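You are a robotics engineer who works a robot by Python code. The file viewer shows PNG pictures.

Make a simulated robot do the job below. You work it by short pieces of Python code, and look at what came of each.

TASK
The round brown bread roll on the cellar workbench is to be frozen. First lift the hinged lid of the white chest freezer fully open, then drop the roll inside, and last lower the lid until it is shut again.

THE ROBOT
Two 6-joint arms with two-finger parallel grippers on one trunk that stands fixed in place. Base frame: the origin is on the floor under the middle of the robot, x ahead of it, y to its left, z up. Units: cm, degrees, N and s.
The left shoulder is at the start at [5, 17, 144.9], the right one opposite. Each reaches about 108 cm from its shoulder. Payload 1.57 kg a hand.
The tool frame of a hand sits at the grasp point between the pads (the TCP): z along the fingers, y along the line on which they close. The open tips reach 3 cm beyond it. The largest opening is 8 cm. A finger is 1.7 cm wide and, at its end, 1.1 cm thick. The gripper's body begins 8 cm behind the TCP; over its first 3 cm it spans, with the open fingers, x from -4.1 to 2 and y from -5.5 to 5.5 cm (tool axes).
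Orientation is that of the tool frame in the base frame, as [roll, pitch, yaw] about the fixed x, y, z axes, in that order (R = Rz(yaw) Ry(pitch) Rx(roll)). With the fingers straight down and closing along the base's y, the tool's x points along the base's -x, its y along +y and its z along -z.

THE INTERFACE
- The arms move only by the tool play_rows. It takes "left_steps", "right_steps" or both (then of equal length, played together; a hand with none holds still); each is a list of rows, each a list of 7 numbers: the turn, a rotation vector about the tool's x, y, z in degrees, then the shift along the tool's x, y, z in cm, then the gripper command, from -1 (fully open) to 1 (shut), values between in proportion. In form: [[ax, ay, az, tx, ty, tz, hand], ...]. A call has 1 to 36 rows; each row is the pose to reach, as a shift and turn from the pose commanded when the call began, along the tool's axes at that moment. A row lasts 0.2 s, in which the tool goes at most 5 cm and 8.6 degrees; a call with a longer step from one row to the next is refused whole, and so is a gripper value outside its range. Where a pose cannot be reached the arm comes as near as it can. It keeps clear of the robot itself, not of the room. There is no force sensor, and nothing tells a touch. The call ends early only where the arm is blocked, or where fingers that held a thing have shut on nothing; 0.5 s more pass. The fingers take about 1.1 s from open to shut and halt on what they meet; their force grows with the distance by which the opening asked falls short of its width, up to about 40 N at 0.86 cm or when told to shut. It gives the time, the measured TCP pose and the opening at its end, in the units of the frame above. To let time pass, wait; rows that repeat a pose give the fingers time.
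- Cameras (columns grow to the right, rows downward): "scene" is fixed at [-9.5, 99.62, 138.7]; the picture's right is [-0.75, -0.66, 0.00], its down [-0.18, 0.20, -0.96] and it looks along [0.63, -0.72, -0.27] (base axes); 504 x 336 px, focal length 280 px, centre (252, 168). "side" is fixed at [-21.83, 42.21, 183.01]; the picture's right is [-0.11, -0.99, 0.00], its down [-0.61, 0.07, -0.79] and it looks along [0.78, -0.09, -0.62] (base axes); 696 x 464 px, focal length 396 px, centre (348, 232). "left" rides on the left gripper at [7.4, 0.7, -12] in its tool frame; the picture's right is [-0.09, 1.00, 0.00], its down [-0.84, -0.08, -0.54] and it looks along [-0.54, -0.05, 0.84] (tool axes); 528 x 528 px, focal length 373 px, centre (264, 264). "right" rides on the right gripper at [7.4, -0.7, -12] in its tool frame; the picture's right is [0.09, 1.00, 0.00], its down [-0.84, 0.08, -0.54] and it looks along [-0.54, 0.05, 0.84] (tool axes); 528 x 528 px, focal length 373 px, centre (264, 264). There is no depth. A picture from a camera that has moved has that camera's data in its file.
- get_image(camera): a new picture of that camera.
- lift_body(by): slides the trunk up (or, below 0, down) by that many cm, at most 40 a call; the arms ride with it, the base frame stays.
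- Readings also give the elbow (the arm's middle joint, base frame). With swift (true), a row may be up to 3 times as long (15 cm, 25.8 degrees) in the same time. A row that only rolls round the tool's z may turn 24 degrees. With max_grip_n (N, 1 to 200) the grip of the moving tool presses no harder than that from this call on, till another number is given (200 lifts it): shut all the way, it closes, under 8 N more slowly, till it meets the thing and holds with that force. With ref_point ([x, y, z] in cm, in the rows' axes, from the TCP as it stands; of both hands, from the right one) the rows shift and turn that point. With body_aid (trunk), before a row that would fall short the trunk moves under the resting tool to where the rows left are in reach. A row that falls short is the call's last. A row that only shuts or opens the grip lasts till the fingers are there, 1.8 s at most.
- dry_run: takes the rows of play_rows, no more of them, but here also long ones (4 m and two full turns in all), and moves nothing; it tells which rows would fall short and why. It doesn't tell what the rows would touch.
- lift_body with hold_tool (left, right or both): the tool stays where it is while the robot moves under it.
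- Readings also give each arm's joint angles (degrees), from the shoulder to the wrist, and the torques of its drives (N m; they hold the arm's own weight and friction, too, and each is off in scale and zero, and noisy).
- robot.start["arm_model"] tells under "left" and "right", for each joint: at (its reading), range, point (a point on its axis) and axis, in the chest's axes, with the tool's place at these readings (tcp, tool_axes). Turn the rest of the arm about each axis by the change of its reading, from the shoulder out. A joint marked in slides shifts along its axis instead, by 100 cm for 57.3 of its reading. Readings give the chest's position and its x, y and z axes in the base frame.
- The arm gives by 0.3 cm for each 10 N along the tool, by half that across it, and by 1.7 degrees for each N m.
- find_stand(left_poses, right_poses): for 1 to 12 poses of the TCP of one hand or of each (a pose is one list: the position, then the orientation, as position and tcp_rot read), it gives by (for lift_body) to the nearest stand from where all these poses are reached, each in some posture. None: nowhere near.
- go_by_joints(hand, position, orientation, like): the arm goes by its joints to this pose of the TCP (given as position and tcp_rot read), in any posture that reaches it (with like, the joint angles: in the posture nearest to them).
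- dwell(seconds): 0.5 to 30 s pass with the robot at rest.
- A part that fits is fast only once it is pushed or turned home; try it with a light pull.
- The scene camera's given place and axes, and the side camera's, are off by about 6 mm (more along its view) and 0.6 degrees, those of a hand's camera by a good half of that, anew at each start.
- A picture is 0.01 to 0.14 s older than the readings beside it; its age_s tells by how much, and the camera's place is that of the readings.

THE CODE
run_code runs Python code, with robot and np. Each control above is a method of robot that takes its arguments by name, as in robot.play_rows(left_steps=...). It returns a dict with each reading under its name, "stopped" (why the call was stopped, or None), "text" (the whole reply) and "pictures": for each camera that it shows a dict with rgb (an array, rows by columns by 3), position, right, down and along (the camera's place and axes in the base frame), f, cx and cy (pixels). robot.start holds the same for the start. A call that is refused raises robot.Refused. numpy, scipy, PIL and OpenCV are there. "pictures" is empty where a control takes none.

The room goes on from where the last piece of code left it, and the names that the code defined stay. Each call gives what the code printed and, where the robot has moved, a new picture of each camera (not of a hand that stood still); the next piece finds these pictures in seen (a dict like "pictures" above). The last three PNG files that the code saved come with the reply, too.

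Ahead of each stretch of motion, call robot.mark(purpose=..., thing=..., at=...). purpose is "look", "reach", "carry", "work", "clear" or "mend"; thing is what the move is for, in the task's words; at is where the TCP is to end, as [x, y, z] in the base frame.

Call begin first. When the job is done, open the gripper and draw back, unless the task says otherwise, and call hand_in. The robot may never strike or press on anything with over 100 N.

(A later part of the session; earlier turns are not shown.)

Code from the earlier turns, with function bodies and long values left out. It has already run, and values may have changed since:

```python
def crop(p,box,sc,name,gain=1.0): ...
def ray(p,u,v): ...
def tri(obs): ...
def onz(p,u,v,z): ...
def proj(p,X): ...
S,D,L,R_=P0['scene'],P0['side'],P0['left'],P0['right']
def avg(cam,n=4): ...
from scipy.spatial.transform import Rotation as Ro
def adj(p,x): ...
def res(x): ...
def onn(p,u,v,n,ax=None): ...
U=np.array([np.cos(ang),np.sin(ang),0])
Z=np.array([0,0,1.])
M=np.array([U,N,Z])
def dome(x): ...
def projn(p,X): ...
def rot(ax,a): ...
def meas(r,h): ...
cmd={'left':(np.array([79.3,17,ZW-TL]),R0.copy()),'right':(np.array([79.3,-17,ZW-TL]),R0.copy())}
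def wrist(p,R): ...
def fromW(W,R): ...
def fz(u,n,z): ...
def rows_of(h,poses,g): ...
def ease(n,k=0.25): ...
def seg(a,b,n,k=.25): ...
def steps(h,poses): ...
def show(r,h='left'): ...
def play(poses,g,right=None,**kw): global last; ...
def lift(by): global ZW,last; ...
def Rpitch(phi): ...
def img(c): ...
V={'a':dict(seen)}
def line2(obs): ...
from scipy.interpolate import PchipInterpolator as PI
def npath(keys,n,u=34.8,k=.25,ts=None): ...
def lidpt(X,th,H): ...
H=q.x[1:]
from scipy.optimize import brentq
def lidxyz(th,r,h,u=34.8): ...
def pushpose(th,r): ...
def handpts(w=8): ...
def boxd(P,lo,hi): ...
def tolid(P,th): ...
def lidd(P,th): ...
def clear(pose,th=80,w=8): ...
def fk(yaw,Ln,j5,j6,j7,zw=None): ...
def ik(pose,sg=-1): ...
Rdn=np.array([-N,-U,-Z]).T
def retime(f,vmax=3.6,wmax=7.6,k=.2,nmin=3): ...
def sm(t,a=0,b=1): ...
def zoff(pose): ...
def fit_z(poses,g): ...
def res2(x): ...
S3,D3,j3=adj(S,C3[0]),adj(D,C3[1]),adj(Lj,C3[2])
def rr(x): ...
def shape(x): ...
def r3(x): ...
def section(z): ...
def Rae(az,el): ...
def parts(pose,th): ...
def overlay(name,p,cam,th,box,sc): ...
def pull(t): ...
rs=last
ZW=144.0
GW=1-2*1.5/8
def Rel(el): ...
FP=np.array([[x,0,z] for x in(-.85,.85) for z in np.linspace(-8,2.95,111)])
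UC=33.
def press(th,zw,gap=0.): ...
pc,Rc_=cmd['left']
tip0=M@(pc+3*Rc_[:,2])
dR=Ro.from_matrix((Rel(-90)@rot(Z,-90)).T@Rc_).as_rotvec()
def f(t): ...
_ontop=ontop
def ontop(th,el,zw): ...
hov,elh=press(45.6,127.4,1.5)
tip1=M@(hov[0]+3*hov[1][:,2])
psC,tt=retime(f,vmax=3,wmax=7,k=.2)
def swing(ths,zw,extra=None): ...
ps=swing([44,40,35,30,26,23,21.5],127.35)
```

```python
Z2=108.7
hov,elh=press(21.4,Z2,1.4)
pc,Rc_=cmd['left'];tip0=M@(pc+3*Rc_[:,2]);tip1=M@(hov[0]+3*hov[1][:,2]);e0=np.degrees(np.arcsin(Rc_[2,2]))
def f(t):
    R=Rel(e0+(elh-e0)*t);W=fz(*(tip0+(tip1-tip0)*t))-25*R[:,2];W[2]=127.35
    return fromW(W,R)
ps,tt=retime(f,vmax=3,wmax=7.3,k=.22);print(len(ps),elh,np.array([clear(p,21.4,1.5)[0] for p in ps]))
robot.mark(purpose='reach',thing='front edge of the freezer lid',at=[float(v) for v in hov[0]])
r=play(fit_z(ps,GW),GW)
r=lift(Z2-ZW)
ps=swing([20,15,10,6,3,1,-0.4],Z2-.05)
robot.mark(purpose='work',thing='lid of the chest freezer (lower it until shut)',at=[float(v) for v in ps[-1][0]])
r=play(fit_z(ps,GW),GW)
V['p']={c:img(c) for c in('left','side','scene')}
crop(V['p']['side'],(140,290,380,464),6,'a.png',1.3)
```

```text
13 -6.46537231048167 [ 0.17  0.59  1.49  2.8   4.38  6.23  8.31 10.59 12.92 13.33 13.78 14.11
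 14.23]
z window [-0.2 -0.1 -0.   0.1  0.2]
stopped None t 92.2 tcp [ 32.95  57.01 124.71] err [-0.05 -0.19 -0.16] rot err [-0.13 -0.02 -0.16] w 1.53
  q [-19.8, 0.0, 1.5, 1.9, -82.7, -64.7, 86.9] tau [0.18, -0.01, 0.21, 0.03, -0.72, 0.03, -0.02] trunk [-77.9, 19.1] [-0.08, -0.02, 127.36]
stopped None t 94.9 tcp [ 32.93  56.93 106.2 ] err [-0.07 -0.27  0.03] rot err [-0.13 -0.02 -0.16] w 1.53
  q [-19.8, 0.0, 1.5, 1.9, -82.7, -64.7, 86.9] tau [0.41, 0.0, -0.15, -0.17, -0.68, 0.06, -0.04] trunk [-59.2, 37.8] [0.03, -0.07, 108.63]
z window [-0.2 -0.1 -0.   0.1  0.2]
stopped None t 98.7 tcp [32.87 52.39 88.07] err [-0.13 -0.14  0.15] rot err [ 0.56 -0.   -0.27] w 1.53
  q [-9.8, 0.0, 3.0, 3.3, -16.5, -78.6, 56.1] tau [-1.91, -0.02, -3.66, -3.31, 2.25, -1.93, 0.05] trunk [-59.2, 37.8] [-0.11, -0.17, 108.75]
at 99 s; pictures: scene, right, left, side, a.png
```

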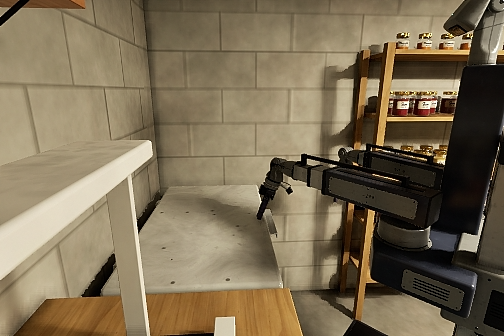

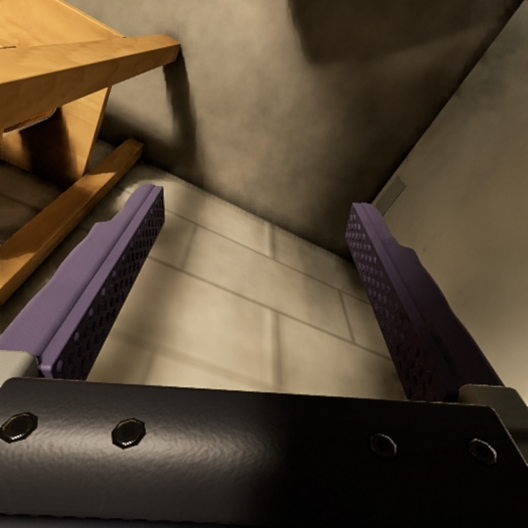

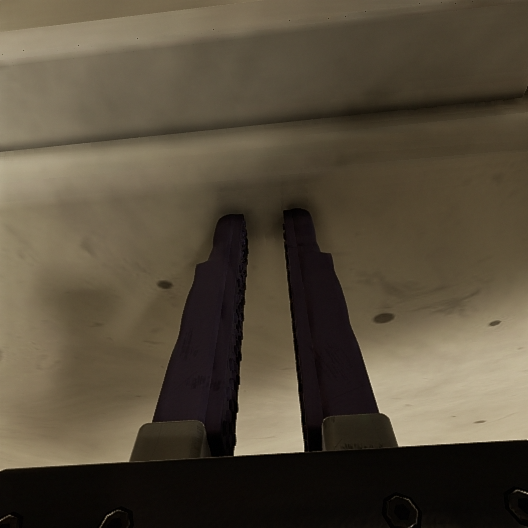

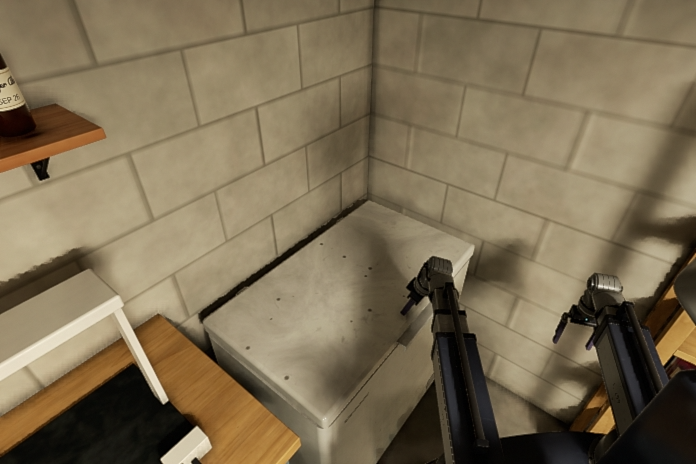

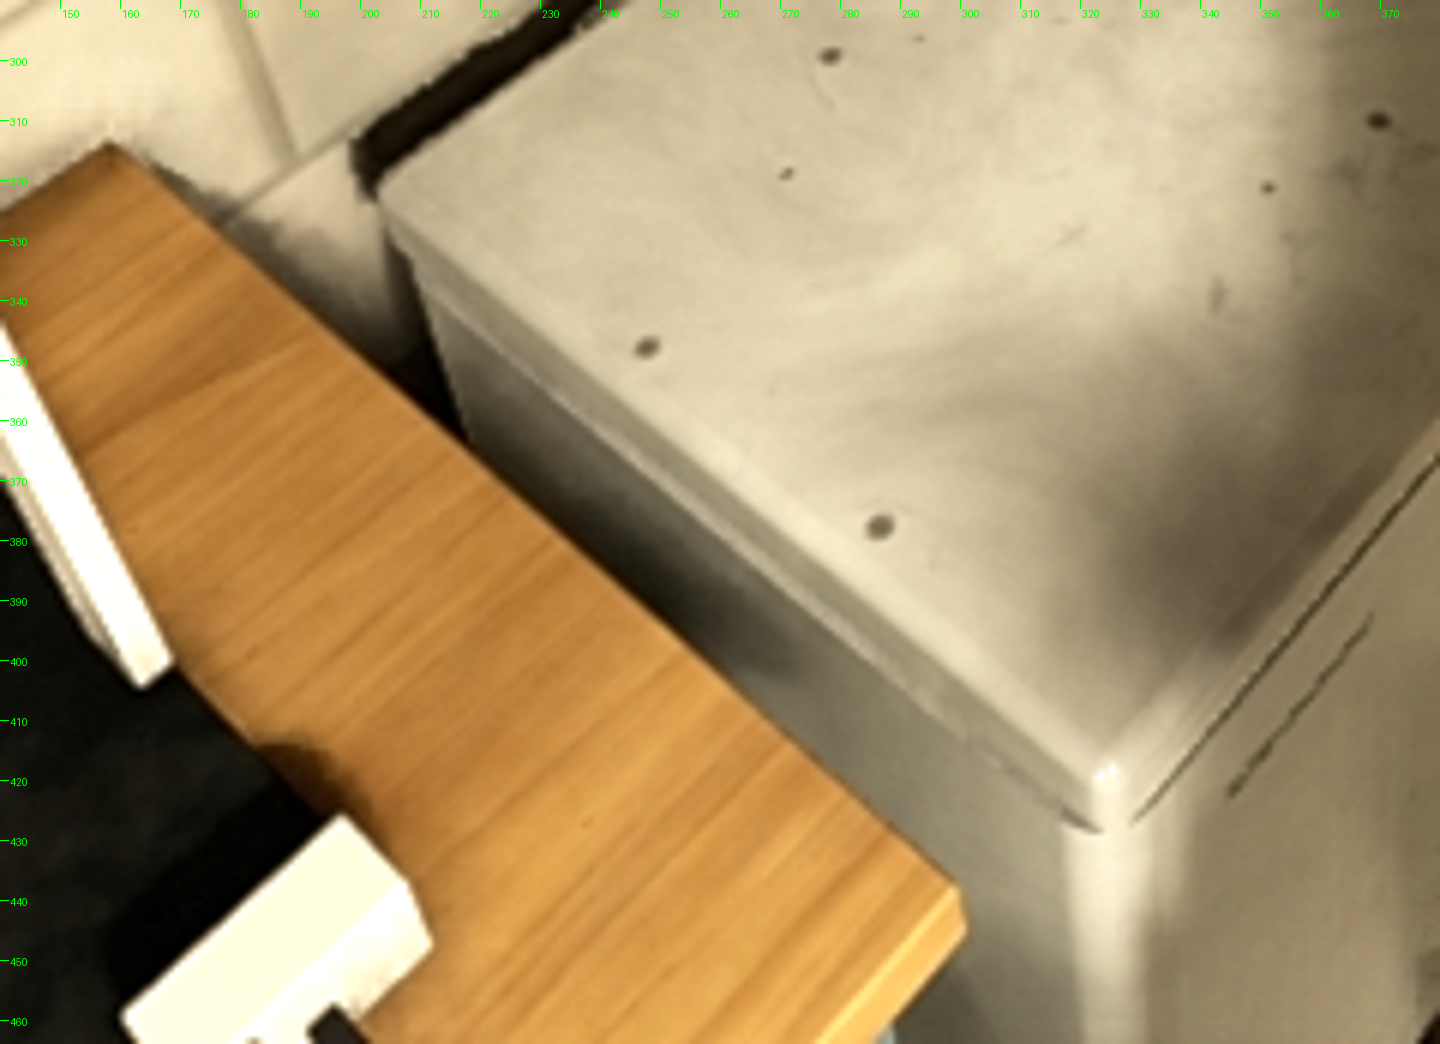

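```python
pc,Rc_=cmd['left'];tip0=M@(pc+3*Rc_[:,2]);e0=np.degrees(np.arcsin(Rc_[2,2]))
def f(t):
    R=Rel(e0+(-18-e0)*t);W=fz(tip0[0],tip0[1]-8*sm(t,.3,1),0)-25*R[:,2];W[2]=Z2-.05
    return fromW(W,R)
ps,tt=retime(f,vmax=2.5,wmax=5.5,k=.25)
gs=np.interp(tt,[0,.2,.8],[GW,GW,-1])
robot.mark(purpose='clear',thing='shut lid of the chest freezer',at=[float(v) for v in ps[-1][0]])
r=play(fit_z(ps,gs),gs)
import cv2
fin=img('side')
def spot(p,u,v):
    a=p['rgb'].astype(float).mean(2)[v-4:v+5,u-4:u+5];w=np.maximum(0,np.median(a)*.9-a);yy,xx=np.mgrid[v-4:v+5,u-4:u+5];return np.array([(w*xx).sum(),(w*yy).sum()])/w.sum()
for uv in((286,377),(247,347),(369,309)):print(spot(D,*uv),spot(fin,*uv))
```

```text
z window [-0.3 -0.2 -0.1 -0.   0.1  0.2]
stopped None t 101.7 tcp [ 33.04  42.54 101.71] err [ 0.04 -0.14 -0.09] rot err [-0.1   0.09 -0.38] w 8.0
  q [-36.7, 0.0, 0.4, 0.7, -71.7, -81.8, 87.2] tau [0.47, 0.0, 0.31, 0.09, -0.78, 0.09, -0.02] trunk [-59.2, 37.8] [-0.08, -0.03, 108.57]
[286.33 377.32] [286.27 377.38]
[247.47 347.44] [247.41 347.45]
[369.4  309.74] [369.44 309.75]
at 102 s; pictures: scene, left, side
```

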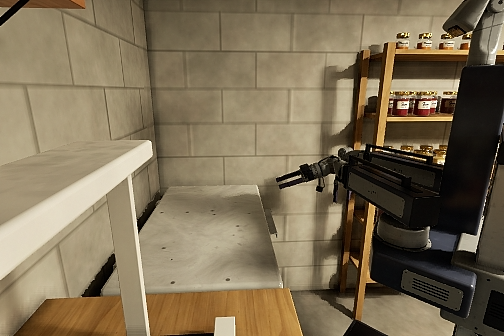

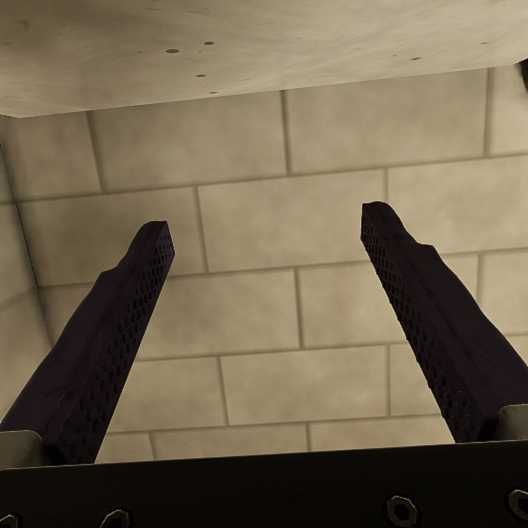

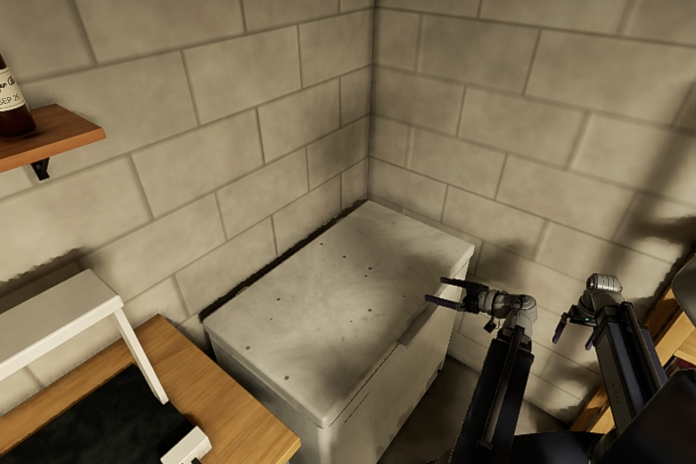

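Request:
hand_in()

```text
Handed in.
```

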